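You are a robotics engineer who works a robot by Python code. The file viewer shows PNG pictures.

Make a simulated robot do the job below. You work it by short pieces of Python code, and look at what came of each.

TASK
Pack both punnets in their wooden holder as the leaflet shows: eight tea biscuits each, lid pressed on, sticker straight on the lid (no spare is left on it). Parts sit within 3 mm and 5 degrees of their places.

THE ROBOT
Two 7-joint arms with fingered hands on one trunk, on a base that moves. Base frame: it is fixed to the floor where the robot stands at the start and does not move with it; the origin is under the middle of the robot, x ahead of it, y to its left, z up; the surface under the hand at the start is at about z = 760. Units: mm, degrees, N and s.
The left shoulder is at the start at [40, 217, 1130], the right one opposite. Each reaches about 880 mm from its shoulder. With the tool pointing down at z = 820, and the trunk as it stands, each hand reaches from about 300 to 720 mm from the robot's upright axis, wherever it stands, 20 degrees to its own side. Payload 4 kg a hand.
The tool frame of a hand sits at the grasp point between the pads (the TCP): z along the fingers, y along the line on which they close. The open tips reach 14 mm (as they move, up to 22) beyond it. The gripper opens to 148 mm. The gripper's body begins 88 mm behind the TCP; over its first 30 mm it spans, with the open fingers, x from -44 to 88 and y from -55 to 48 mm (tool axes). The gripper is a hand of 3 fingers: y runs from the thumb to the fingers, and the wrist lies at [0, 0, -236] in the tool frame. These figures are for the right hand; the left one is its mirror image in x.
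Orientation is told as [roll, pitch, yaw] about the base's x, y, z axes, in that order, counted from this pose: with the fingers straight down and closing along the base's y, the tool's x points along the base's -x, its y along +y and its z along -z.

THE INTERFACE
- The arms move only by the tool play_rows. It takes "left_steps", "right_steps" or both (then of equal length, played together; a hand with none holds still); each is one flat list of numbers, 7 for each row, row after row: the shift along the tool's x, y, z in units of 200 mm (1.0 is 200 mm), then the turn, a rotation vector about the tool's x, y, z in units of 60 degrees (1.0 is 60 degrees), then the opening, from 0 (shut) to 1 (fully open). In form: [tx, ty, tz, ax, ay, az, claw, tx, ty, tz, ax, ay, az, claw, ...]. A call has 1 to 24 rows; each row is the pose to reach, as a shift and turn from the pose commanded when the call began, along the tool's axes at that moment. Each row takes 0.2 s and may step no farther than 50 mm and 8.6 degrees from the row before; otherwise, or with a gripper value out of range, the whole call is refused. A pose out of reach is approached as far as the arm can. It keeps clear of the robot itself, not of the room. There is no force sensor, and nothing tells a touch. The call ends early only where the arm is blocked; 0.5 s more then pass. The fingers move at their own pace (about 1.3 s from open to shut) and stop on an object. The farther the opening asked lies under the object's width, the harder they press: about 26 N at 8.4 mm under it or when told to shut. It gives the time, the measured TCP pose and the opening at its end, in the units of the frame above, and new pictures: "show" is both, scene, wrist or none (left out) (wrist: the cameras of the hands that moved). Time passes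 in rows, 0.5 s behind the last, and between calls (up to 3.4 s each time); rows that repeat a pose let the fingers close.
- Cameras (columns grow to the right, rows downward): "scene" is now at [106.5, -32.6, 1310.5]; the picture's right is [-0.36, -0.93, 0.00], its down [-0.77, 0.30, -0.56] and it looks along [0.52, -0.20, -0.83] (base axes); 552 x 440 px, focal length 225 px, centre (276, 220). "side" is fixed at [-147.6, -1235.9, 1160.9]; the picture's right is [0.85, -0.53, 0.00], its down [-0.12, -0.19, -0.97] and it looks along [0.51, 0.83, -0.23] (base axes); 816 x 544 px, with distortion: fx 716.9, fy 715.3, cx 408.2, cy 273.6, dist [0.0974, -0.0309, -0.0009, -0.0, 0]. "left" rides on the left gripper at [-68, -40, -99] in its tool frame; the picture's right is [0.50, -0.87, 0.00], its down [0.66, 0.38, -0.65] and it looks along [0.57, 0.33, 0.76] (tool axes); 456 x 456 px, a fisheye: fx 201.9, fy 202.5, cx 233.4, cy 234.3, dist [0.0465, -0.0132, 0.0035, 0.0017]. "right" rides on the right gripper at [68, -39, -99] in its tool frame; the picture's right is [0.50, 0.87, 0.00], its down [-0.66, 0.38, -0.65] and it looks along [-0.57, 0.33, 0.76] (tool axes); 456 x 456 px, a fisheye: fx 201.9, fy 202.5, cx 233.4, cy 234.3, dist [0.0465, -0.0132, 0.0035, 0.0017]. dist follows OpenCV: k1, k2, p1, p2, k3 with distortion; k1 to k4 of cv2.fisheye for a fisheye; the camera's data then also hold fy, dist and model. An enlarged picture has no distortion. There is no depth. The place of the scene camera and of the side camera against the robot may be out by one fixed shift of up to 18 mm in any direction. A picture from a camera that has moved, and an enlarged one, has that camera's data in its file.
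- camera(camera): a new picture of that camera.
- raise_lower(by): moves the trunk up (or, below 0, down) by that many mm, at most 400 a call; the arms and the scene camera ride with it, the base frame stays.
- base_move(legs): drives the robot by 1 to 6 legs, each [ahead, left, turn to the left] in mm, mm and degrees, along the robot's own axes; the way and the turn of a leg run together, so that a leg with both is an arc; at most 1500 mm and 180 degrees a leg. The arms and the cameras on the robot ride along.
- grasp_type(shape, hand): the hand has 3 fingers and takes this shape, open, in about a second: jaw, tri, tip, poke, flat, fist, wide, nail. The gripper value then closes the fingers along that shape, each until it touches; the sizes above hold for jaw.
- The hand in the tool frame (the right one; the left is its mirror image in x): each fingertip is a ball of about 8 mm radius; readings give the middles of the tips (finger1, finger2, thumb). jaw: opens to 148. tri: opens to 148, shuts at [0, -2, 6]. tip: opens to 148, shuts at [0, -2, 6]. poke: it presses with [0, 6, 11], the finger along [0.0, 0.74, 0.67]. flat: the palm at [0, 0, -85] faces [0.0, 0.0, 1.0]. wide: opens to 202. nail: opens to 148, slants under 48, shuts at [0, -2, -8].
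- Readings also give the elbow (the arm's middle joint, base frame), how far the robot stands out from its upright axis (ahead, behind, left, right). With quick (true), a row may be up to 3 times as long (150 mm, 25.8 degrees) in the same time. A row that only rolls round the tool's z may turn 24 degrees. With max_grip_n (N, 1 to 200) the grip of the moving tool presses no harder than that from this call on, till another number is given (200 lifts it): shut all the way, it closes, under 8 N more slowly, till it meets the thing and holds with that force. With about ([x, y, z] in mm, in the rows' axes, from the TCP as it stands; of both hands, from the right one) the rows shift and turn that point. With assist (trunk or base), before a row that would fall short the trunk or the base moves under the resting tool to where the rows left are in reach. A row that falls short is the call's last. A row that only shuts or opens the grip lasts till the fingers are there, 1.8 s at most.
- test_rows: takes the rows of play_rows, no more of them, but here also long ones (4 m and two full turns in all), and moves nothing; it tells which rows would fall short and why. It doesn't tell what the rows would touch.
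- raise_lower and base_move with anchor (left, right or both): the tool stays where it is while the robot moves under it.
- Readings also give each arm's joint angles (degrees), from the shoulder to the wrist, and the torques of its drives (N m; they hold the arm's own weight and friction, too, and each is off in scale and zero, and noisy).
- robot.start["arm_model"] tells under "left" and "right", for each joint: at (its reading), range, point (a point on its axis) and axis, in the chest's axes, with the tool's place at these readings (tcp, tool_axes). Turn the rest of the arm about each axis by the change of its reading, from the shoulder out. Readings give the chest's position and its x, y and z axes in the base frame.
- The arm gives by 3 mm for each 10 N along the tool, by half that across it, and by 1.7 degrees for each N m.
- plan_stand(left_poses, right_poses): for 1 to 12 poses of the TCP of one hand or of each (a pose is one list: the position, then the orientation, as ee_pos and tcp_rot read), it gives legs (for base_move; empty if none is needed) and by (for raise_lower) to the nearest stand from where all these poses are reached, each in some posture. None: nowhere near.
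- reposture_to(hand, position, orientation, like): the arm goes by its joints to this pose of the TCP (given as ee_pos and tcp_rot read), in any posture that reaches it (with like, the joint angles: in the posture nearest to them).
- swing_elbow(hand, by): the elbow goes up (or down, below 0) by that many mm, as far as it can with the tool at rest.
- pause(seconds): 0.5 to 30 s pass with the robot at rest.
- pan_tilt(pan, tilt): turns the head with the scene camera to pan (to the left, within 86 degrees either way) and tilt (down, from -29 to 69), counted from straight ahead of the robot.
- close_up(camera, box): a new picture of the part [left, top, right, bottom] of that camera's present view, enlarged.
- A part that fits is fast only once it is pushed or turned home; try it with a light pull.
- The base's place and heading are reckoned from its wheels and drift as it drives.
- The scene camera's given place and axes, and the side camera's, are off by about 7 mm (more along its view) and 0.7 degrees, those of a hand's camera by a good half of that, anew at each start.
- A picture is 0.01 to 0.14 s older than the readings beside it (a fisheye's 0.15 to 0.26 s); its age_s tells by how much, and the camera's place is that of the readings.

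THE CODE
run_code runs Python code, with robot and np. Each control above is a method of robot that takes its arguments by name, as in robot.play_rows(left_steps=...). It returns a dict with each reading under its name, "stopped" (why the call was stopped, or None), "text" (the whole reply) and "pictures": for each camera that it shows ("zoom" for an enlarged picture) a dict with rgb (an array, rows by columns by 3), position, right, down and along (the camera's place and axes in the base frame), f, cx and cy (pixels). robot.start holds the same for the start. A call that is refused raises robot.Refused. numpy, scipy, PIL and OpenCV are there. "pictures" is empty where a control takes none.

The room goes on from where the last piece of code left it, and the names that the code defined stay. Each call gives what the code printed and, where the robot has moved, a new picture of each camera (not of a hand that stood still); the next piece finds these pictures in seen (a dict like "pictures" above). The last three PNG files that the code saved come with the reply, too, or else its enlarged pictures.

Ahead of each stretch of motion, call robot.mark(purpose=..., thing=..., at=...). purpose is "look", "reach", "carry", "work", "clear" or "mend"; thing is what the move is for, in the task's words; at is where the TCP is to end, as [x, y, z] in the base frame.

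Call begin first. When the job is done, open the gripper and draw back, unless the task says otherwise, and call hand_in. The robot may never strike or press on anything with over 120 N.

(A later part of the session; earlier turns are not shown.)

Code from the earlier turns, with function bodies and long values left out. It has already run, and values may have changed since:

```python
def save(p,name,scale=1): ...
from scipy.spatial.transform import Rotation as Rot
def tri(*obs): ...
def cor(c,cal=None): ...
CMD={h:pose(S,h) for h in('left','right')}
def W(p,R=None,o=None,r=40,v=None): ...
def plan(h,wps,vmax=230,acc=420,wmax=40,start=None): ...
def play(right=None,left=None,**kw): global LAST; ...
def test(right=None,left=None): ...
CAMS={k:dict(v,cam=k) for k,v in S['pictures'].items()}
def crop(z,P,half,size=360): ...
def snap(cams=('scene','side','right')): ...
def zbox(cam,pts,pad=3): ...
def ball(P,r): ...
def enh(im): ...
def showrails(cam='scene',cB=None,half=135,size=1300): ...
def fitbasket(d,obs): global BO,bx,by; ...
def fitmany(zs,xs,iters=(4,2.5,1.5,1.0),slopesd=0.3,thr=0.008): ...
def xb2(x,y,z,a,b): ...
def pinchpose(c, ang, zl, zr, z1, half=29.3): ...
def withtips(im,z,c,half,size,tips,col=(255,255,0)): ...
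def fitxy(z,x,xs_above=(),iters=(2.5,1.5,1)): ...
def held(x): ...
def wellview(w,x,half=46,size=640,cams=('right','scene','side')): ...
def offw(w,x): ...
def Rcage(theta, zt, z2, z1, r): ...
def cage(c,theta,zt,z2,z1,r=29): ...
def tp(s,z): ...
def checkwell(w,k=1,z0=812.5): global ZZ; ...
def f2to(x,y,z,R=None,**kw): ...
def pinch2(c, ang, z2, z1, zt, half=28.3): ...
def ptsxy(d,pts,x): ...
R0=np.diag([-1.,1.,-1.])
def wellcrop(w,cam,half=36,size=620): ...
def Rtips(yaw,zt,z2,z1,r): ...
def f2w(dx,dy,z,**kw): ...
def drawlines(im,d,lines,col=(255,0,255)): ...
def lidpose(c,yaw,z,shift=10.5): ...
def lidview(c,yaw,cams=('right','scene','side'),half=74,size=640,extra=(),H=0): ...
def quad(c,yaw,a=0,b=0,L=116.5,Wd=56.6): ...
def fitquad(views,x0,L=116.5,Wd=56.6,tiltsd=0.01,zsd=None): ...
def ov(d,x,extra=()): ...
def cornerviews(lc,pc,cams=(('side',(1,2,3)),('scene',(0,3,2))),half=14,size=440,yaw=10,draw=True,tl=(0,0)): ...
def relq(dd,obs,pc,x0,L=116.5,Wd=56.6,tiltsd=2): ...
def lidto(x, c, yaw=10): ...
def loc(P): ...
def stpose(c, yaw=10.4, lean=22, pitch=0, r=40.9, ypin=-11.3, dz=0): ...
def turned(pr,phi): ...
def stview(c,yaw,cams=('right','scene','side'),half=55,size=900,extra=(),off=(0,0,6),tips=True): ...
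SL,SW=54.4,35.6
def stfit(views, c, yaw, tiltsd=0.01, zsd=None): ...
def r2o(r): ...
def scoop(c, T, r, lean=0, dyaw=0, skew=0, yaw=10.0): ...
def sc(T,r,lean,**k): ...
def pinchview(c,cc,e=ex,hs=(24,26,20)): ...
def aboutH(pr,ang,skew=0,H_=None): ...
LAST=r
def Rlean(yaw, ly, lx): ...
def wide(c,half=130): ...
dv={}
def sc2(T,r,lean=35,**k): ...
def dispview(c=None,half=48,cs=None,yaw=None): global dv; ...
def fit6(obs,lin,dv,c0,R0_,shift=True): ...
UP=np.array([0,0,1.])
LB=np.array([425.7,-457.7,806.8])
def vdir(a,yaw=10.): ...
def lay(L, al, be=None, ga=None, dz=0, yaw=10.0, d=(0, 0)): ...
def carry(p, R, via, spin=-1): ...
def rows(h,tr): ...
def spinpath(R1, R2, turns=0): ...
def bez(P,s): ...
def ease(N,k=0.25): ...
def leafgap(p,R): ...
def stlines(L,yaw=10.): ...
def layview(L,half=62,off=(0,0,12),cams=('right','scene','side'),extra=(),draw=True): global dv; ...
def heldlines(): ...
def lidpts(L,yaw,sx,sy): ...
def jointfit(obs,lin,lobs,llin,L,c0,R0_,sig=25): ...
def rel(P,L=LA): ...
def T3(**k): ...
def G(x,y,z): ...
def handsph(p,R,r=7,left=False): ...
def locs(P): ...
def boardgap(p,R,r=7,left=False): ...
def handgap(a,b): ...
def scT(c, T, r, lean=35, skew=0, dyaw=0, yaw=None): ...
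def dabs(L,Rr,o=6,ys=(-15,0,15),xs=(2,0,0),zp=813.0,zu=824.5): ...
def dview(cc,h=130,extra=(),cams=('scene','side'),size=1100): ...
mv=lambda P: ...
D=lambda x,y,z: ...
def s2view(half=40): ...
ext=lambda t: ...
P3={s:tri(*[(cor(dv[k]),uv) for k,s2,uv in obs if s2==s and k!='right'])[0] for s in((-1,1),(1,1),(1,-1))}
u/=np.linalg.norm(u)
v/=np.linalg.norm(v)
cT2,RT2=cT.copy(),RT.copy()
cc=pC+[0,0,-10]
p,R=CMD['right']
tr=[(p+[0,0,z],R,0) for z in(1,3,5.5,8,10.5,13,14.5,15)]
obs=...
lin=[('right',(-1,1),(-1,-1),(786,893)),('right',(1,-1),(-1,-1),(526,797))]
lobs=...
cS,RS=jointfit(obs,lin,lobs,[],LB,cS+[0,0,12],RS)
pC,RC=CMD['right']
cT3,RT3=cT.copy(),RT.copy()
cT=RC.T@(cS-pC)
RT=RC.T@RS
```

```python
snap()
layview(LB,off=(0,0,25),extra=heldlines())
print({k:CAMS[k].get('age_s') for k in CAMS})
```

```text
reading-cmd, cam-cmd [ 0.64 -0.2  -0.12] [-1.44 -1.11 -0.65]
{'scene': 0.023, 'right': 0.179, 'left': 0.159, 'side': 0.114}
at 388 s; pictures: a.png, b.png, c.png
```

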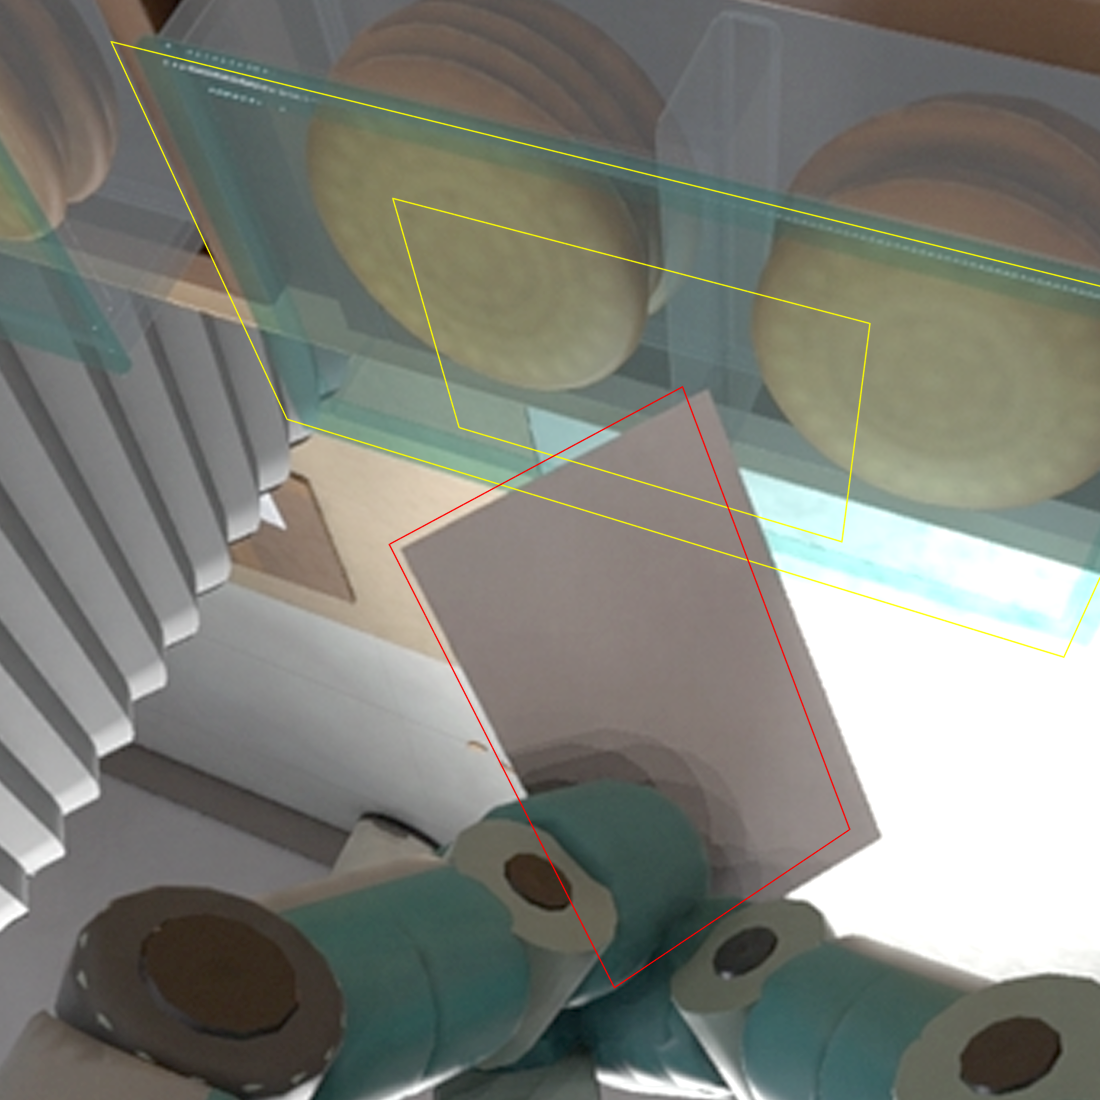

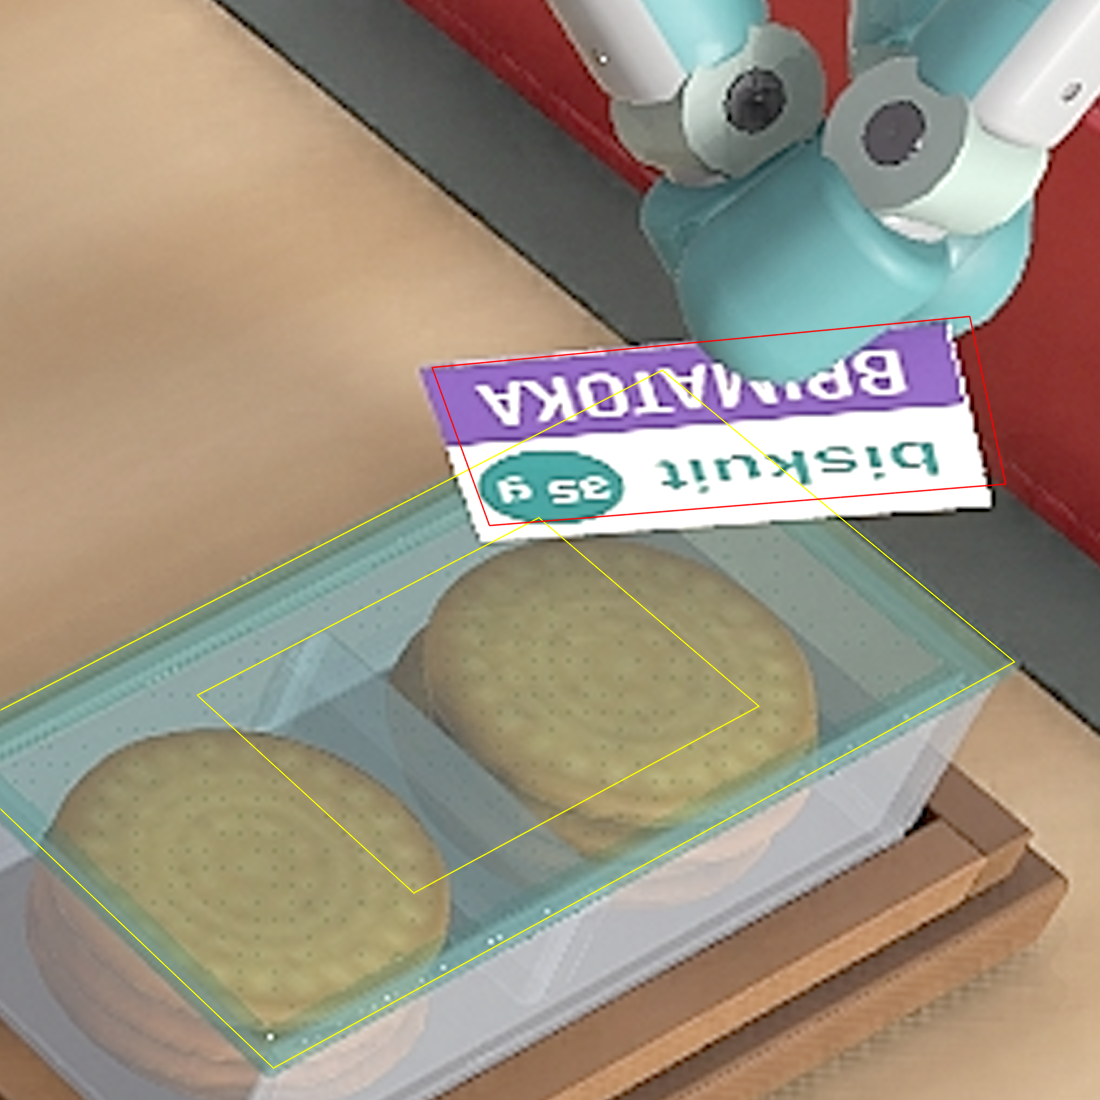

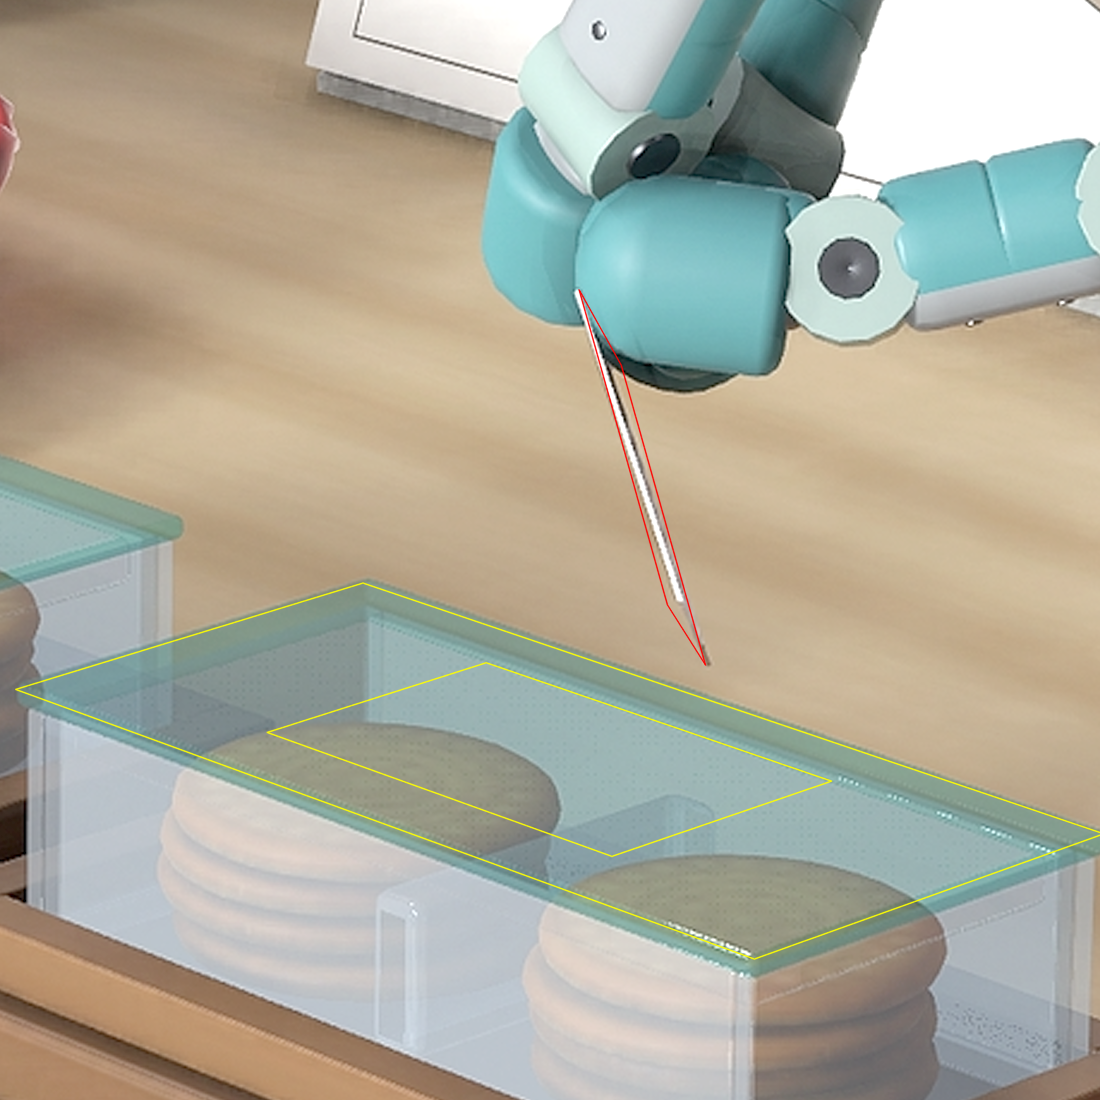

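```python
pC,RC=CMD['right']
BLt=RC.T@(cS+RS@[-SL/2,-SW/2,0]-pC); print('BL in tool',BLt)
PR=np.array([440,-135,925.])
nH=np.array([-.83,.55,0]); nH/=np.linalg.norm(nH); hH=np.cross(nH,UP)   # horizontal, in plane
if hH[1]<0: hH=-hH
th=np.arctan2(SW,SL); uH=-np.cos(th)*UP+np.sin(th)*hH; vH=-np.sin(th)*UP-np.cos(th)*hH
RH=np.array([uH,vH,np.cross(uH,vH)]).T; print(RH)
cH=PR+RC@BLt-RH@[-SL/2,-SW/2,0]
DIG={'f1':np.array([-.866,.5,0]),'f2':np.array([.866,.5,0]),'th':np.array([0,-1,0.])}
def leftpinch(c,Rs,dig,u0=19,v0=-16.5,skew=20,sign=-1,back=0):
    # one digit on the sticky side (sign -1) or the printed side (+1); tips' centre at (u0,v0)
    w=Rs@np.array([np.sin(np.radians(skew)),np.sign(v0)*np.cos(np.radians(skew)),0]); z=-w; d=sign*Rs[:,2]
    A=np.array([d,np.cross(z,d),z]).T; B=np.array([DIG[dig],np.cross([0,0,1],DIG[dig]),[0,0,1]]).T; R=A@B.T
    return c+Rs@[u0,v0,0]-R@[0,0,6]+back*w,R
def rightsph(p,R):
    C,rad=handsph(p,R,2); T=p+np.array(LAST['right_fingertips'])@R.T
    return np.vstack([C,T]),np.r_[rad,[10.5]*3]
for dig in('f1','th','f2'):
    for sign in(-1,1):
        for skew in(0,20):
            pl,Rl=leftpinch(cH,RH,dig,skew=skew,sign=sign); L=handsph(pl,Rl,17,True)
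            print(dig,sign,skew,'gap',handgap(L,rightsph(PR,RC)),'low',int((L[0][:,2]-L[1]).min()),'rpy',np.round(Rot.from_matrix(Rl@R0.T).as_euler('xyz',degrees=True)),'wrist',np.round(pl+Rl@[0,0,-236]),'cam',np.round(L[0][-2]))
tr=plan('right',[W(pC+[0,10,45],None,0,r=40),W(PR,RC,0)],vmax=130,acc=150); print(len(tr)); test(right=tr)
```

```text
BL in tool [-18.09   9.72   8.15]
[[ 0.3  -0.46 -0.83]
 [ 0.46 -0.7   0.55]
 [-0.84 -0.55 -0.  ]]
f1 -1 0 gap -1.9 low 864 rpy [-53. -25. -51.] wrist [ 544.   51. 1022.] cam [ 495.  -96. 1008.]
f1 -1 20 gap 2.1 low 845 rpy [-75. -29. -41.] wrist [562.  79. 945.] cam [516. -65. 982.]
f1 1 0 gap -17.6 low 864 rpy [ 53.  25. 129.] wrist [ 544.   51. 1022.] cam [469.  12. 891.]
f1 1 20 gap -13.1 low 825 rpy [ 75.  29. 139.] wrist [562.  79. 945.] cam [465.   6. 847.]
th -1 0 gap -0.5 low 864 rpy [ 0. 57. 56.] wrist [ 544.   51. 1022.] cam [537. -32. 891.]
th -1 20 gap 2.1 low 825 rpy [ 0. 77. 56.] wrist [562.  79. 945.] cam [533. -38. 846.]
th 1 0 gap -17.6 low 864 rpy [  -0.  -57. -124.] wrist [ 544.   51. 1022.] cam [ 428.  -52. 1008.]
th 1 20 gap -13.1 low 845 rpy [  -0.  -77. -124.] wrist [562.  79. 945.] cam [448. -21. 983.]
f2 -1 0 gap -0.5 low 864 rpy [ 53. -25. 164.] wrist [ 544.   51. 1022.] cam [415.   3. 950.]
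f2 -1 20 gap 2.1 low 845 rpy [ 75. -29. 154.] wrist [562.  79. 945.] cam [423.  15. 915.]
f2 1 0 gap -17.6 low 864 rpy [-53.  25. -16.] wrist [ 544.   51. 1022.] cam [550. -86. 949.]
f2 1 20 gap -13.1 low 845 rpy [-75.  29. -26.] wrist [562.  79. 945.] cam [558. -74. 914.]
20
20 rows: every row is in reach
right fingertips at the last pose, as now bent (base frame): [[429.0, -139.0, 931.0], [434.0, -123.0, 927.0], [437.0, -135.0, 921.0]]
at 388 s; pictures: scene, side
```

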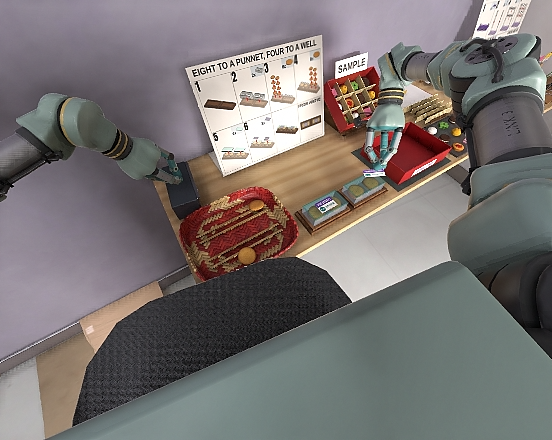

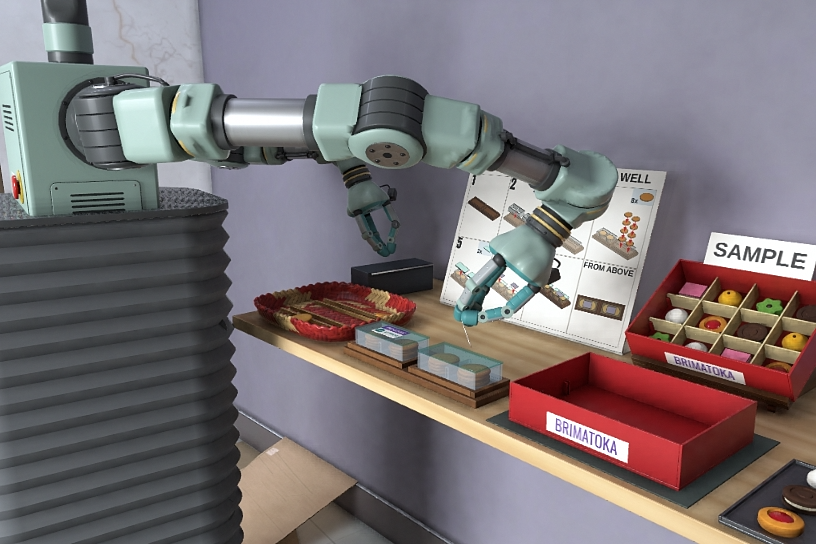

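```python
PR=np.array([435,-140,955.])
cH=PR+RC@BLt-RH@[-SL/2,-SW/2,0]
pS,RSb=leftpinch(cH,RH,'th',u0=20,skew=25,back=75)
pF,RF_=leftpinch(cH,RH,'th',u0=20,skew=25)
tr=plan('right',[W(pC+[0,5,55],None,0,r=50),W(PR,RC,0)],vmax=130,acc=150)
pl,Rl=CMD['left']
tl=plan('left',[W(pl+[-25,0,50],None,None,r=40),W(pS,RSb,24)],vmax=90,acc=150,wmax=30)
N=max(len(tl),len(tr)); ext=lambda t:t+[t[-1]]*(N-len(t)); print(len(tr),len(tl),pS,pF)
print([float(handgap(rightsph(a[0],a[1]),handsph(b[0],b[1],b[2]/2+8,True))) for a,b in zip(ext(tr),ext(tl))])
print([int((lambda C,r:(C[:,2]-r).min())(*handsph(b[0],b[1],b[2]/2+8,True))) for b in tl])
print([tuple(map(int,boardgap(b[0],b[1],20,True))) for b in tl]); print([int(boardgap(a[0],a[1],7)[0]) for a in tr])
test(right=tr,left=ext(tl)+plan('left',[W(pF,RF_,20)],start=tl[-1]))
```

```text
21 16 [471.45 -55.48 930.42] [ 430.45 -117.36  919.72]
[481.1, 481.2, 480.4, 476.8, 458.5, 430.5, 397.3, 360.6, 322.4, 284.1, 245.9, 207.8, 171.0, 138.0, 109.6, 87.8, 72.7, 61.4, 53.2, 47.1, 44.9]
[843, 849, 858, 870, 882, 887, 888, 888, 888, 887, 885, 877, 867, 860, 856, 854]
[(113, 71), (115, 71), (119, 70), (124, 70), (128, 75), (128, 80), (128, 85), (127, 82), (128, 80), (129, 79), (132, 80), (133, 83), (128, 88), (125, 92), (124, 95), (124, 97)]
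[180, 182, 185, 189, 192, 190, 187, 183, 180, 176, 172, 168, 165, 161, 157, 154, 151, 149, 147, 146, 145]
26 rows: every row is in reach
left fingertips at the last pose, as now bent (base frame): [[426.0, -118.0, 914.0], [425.0, -120.0, 923.0], [433.0, -124.0, 918.0]]
right fingertips at the last pose, as now bent (base frame): [[424.0, -144.0, 961.0], [429.0, -128.0, 957.0], [432.0, -140.0, 951.0]]
at 388 s; pictures: scene, side
```

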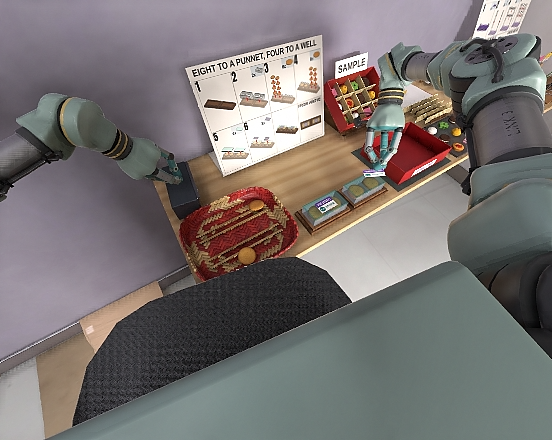

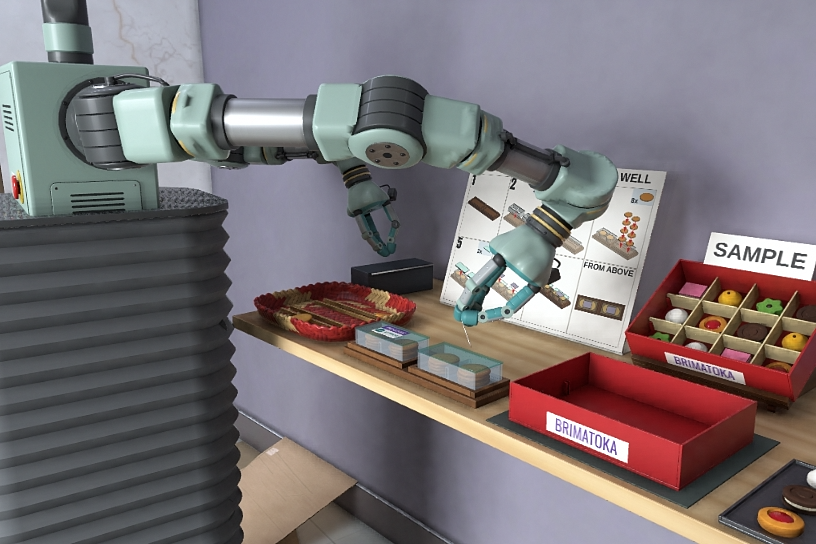

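```python
for ang in(12,20,28):
    Qr=Rot.from_rotvec(np.radians(ang)*hH).as_matrix(); RR=Qr@RC
    cH=PR+RR@BLt-RH@[-SL/2,-SW/2,0]
    print(ang,'tool z',RR[:,2],'n would be',(Qr@RS)[:,2],'wrist',PR+RR@[0,0,-236],[float(handgap(handsph(*leftpinch(cH,RH,'th',u0=20,skew=sk),17,True),rightsph(PR,RR))) for sk in(15,25,35)])
    tr=plan('right',[W(pC+[0,15,60],RR,0,r=50),W(PR,RR,0)],vmax=130,acc=220,wmax=30); print(len(tr)); test(right=tr)
```

```text
12 tool z [-0.69  0.36 -0.63] n would be [-0.83  0.55 -0.09] wrist [ 597.27 -224.91 1103.84] [1.0, 3.2, 5.5]
19
19 rows: right hand would fall short: row 4, 5 (row 4: joint 3, 6 at its end (1 is at the shoulder); short by 8.0 mm and 2.0 degrees; another posture of the arm reaches the last pose; with assist the robot looks for a place from which the rows are in reach)
right fingertips at the last pose, as now bent (base frame): [[426.0, -145.0, 962.0], [429.0, -128.0, 960.0], [432.0, -140.0, 952.0]]
20 tool z [-0.75  0.4  -0.52] n would be [-0.83  0.55  0.05] wrist [ 613.06 -235.38 1077.04] [0.5, 2.7, 4.5]
19
19 rows: right hand would fall short: row 4, 5, 6, 7, 8 (row 4: joint 3, 6 at its end (1 is at the shoulder); short by 18.0 mm and 6.0 degrees; another posture of the arm reaches the last pose; with assist the robot looks for a place from which the rows are in reach)
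right fingertips at the last pose, as now bent (base frame): [[427.0, -145.0, 963.0], [430.0, -129.0, 961.0], [431.0, -140.0, 952.0]]
28 tool z [-0.81  0.44 -0.39] n would be [-0.82  0.54  0.19] wrist [ 625.59 -243.68 1047.86] [0.0, 1.7, 2.6]
20
20 rows: right hand would fall short: row 4, 5, 6, 7, 8, 9, 10, 11, 12 (row 4: joint 3, 6 at its end (1 is at the shoulder); short by 15.0 mm and 7.0 degrees; another posture of the arm reaches the last pose; with assist the robot looks for a place from which the rows are in reach)
right fingertips at the last pose, as now bent (base frame): [[428.0, -146.0, 963.0], [431.0, -129.0, 963.0], [431.0, -140.0, 953.0]]
at 388 s; pictures: scene, side
```

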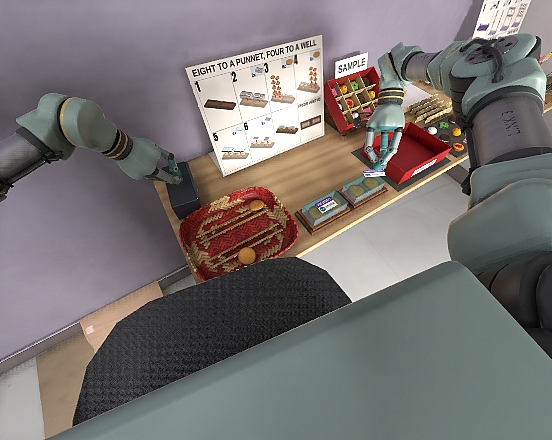

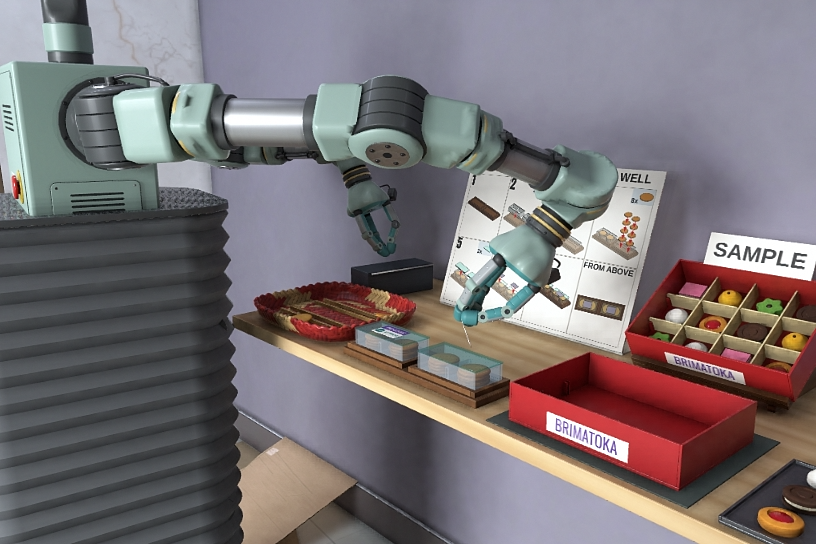

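```python
RR=Rot.from_rotvec(np.radians(20)*hH).as_matrix()@RC
Rv=Rot.from_rotvec(np.radians(12)*np.array([1,0,0])).as_matrix()@RC
cH=PR+RR@BLt-RH@[-SL/2,-SW/2,0]
pS,RSb=leftpinch(cH,RH,'th',u0=20,skew=25,back=70)
tr=plan('right',[W(pC+[0,20,55],Rv,0,r=50),W(PR,RR,0)],vmax=140,acc=220,wmax=30)
pl,Rl=CMD['left']
tl=plan('left',[W(pl+[-25,0,50],None,None,r=40),W(pS,RSb,24)],vmax=90,acc=150,wmax=30)
N=max(len(tl),len(tr)); ext=lambda t:t+[t[-1]]*(N-len(t)); print(len(tr),len(tl))
gp=[float(handgap(rightsph(a[0],a[1]),handsph(b[0],b[1],b[2]/2+8,True))) for a,b in zip(ext(tr),ext(tl))]; print(min(gp))
rt=robot.test_rows(right_steps=rows('right',ext(tr)),left_steps=rows('left',ext(tl))); print(rt['text'])
if 'every row is in reach' in rt['text'] and min(gp)>25:
    robot.mark(purpose='mend',thing='second sticker (pass it to the left hand)',at=list(map(float,PR)))
    r=play(right=tr,left=tl)
    snap(('scene','side','right','left'))
    def hview(cc,h=60,cams=('right','scene','side'),extra=()):
        for cam,n in zip(cams,'abc'):
            z=zbox(cam,ball(cc,h+12),3); d=crop(z,cc,h,1100); dv[cam]=d; save(drawlines(enh(d['rgb']).copy(),d,list(extra),(255,0,0)),n+'.png')
    hview(cH+[0,0,5],extra=heldlines())
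```

```text
18 16
38.8
every row is in reach
left fingertips at the last pose, as now bent (base frame): [[466.0, -61.0, 929.0], [465.0, -63.0, 939.0], [473.0, -67.0, 933.0]]
right fingertips at the last pose, as now bent (base frame): [[427.0, -145.0, 963.0], [430.0, -129.0, 961.0], [431.0, -140.0, 952.0]]
t 392.8 stopped None | right [ 434.7 -139.8  955.4] rpy [-17.7, -57.2, 172.3] w 0.3 | err [-0.3  0.2  0.4] [ 0.14  0.01 -0.24]
   tips [[-11.6, 5.1, -1.2], [-9.7, -10.3, 3.9], [0.5, 1.2, 3.2]] q [92.4, 30.3, -104.3, 68.0, -78.0, 131.8, -82.6] tq [19.76, -0.92, 5.5, -0.34, 0.58, 0.56, -0.16] chest [6.2, -0.8, 1123.8]
t 392.8 stopped None | left [469.1 -59.6 932.3] rpy [-0.3, 81.8, 56.4] w 23.6 | err [-1.6   1.32 -2.74] [-0.02 -0.03  0.23]
   tips [[-17.0, 10.8, 5.6], [17.3, 9.7, 6.2], [0.4, -20.3, 6.5]] q [62.5, 16.8, -63.7, 64.0, -71.0, 100.6, -27.3] tq [20.23, 1.96, 6.79, 2.21, 0.68, 0.4, -0.11] chest [6.2, -0.8, 1123.8]
reading-cmd, cam-cmd [-0.3  0.2  0.4] [-0.52  0.31 -1.29]
at 397 s; pictures: scene, right, left, side, a.png, b.png, c.png
```

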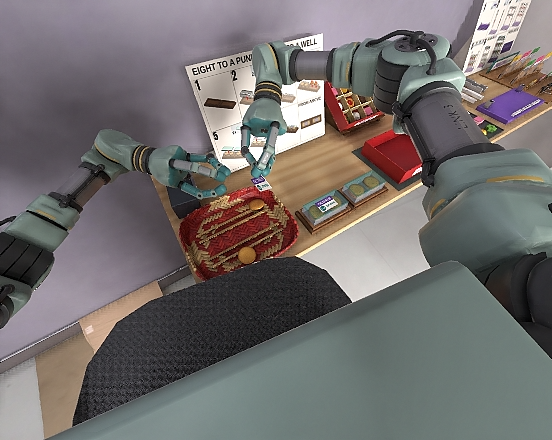

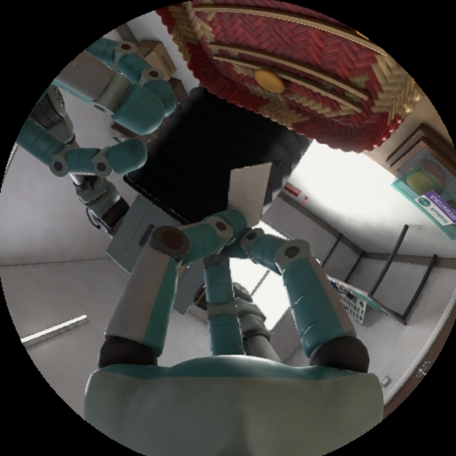

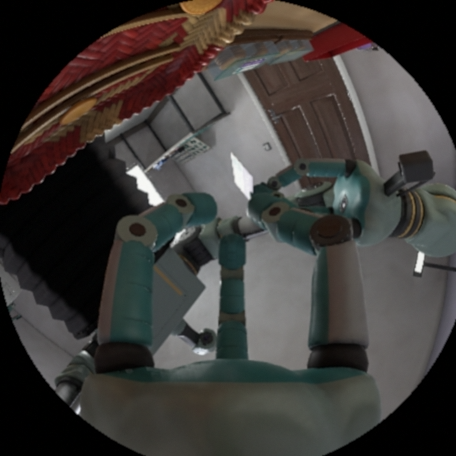

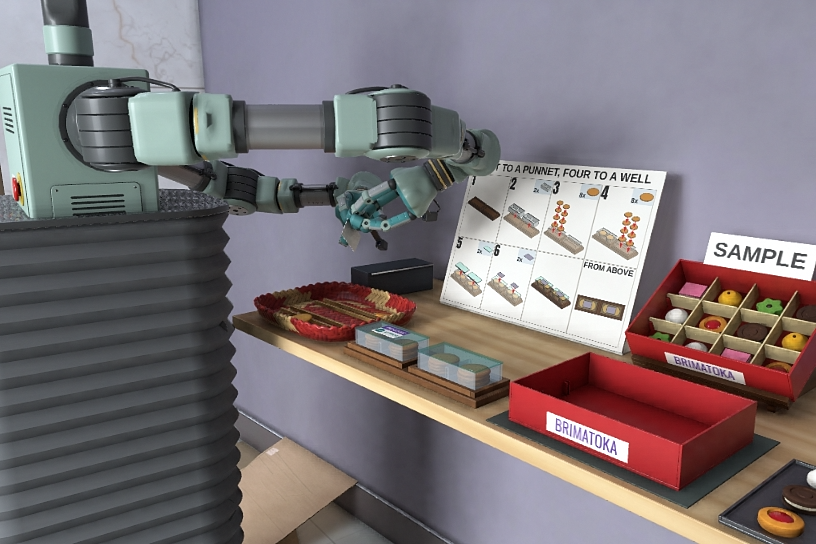

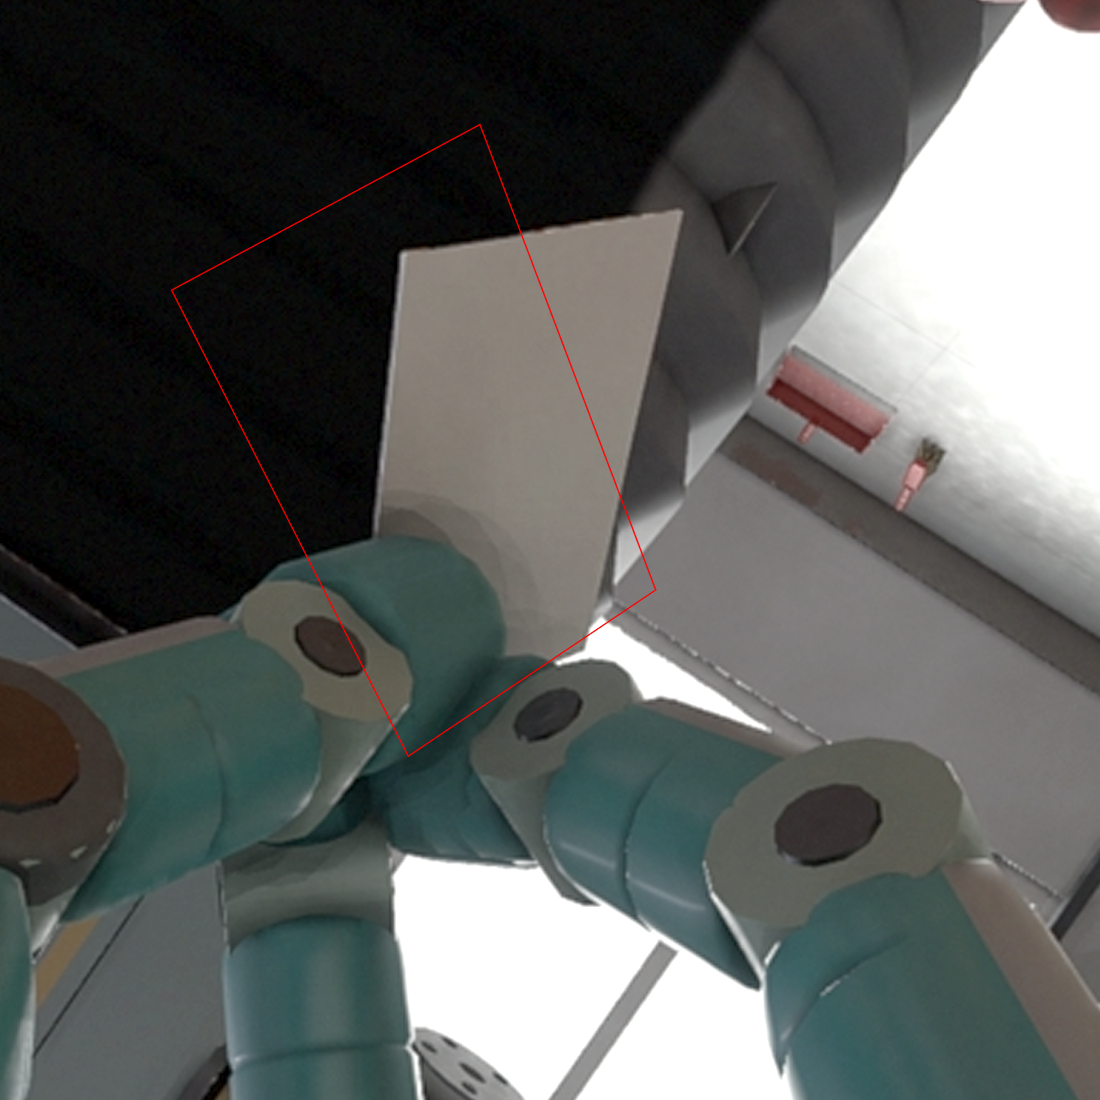

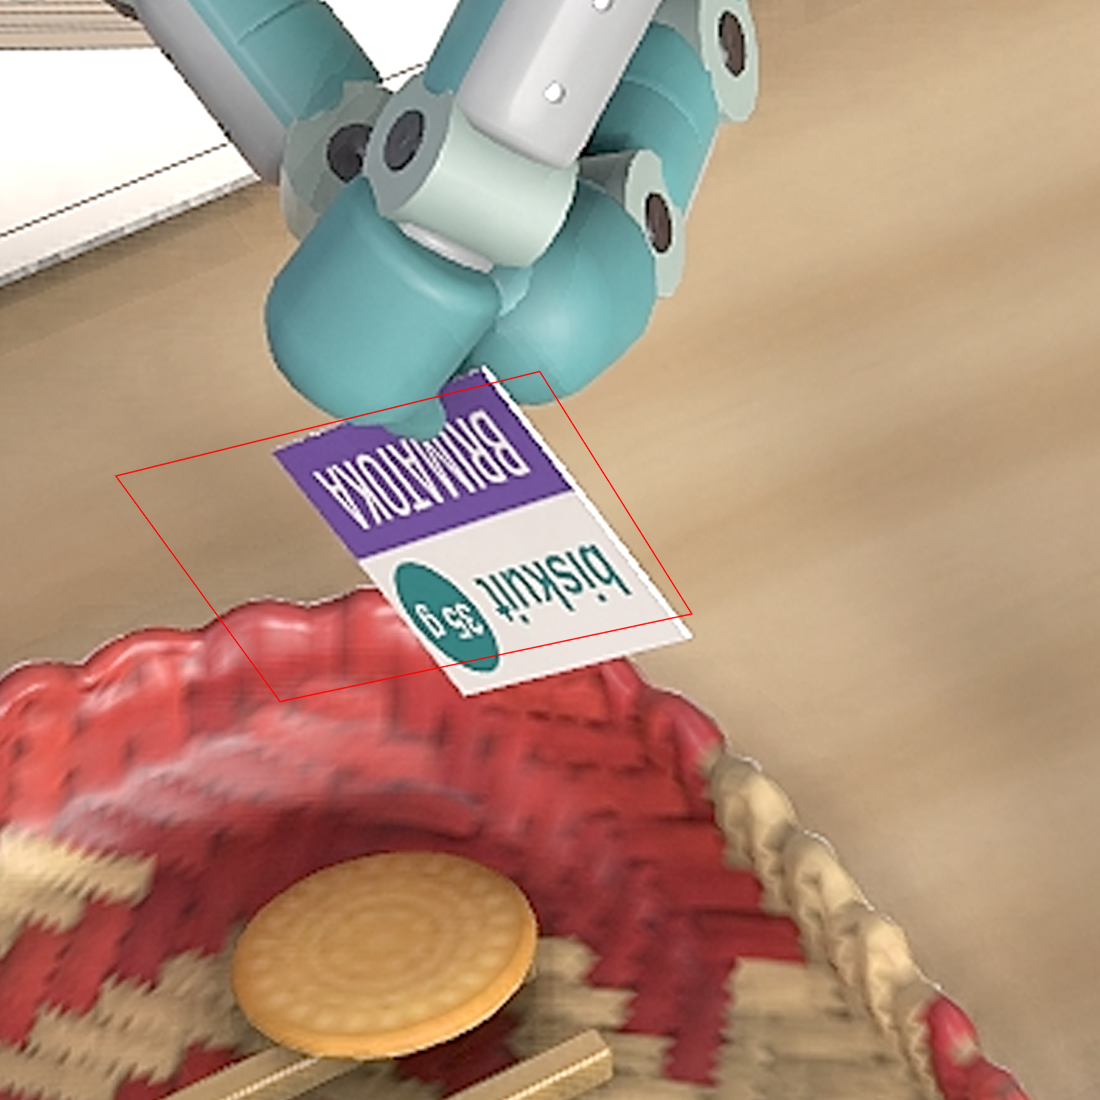

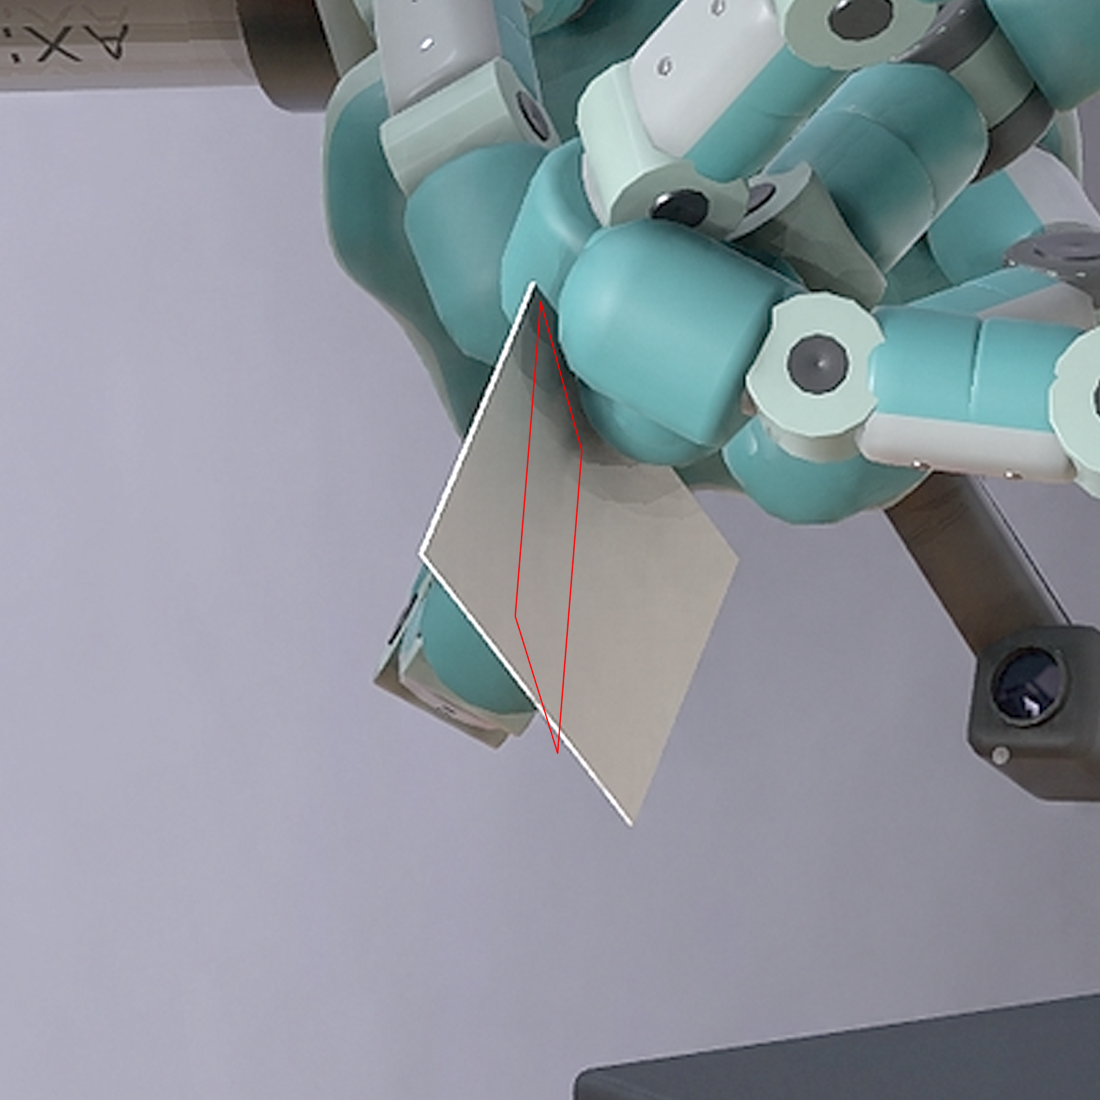

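```python
snap(('scene','side','right','left'))
hview(cH+[0,-8,5],h=50)
print({k:CAMS[k].get('age_s') for k in CAMS})
```

```text
reading-cmd, cam-cmd [-0.3  0.2  0.4] [-0.52  0.21 -1.28]
{'scene': 0.02, 'right': 0.177, 'left': 0.163, 'side': 0.066}
at 403 s; pictures: a.png, b.png, c.png
```

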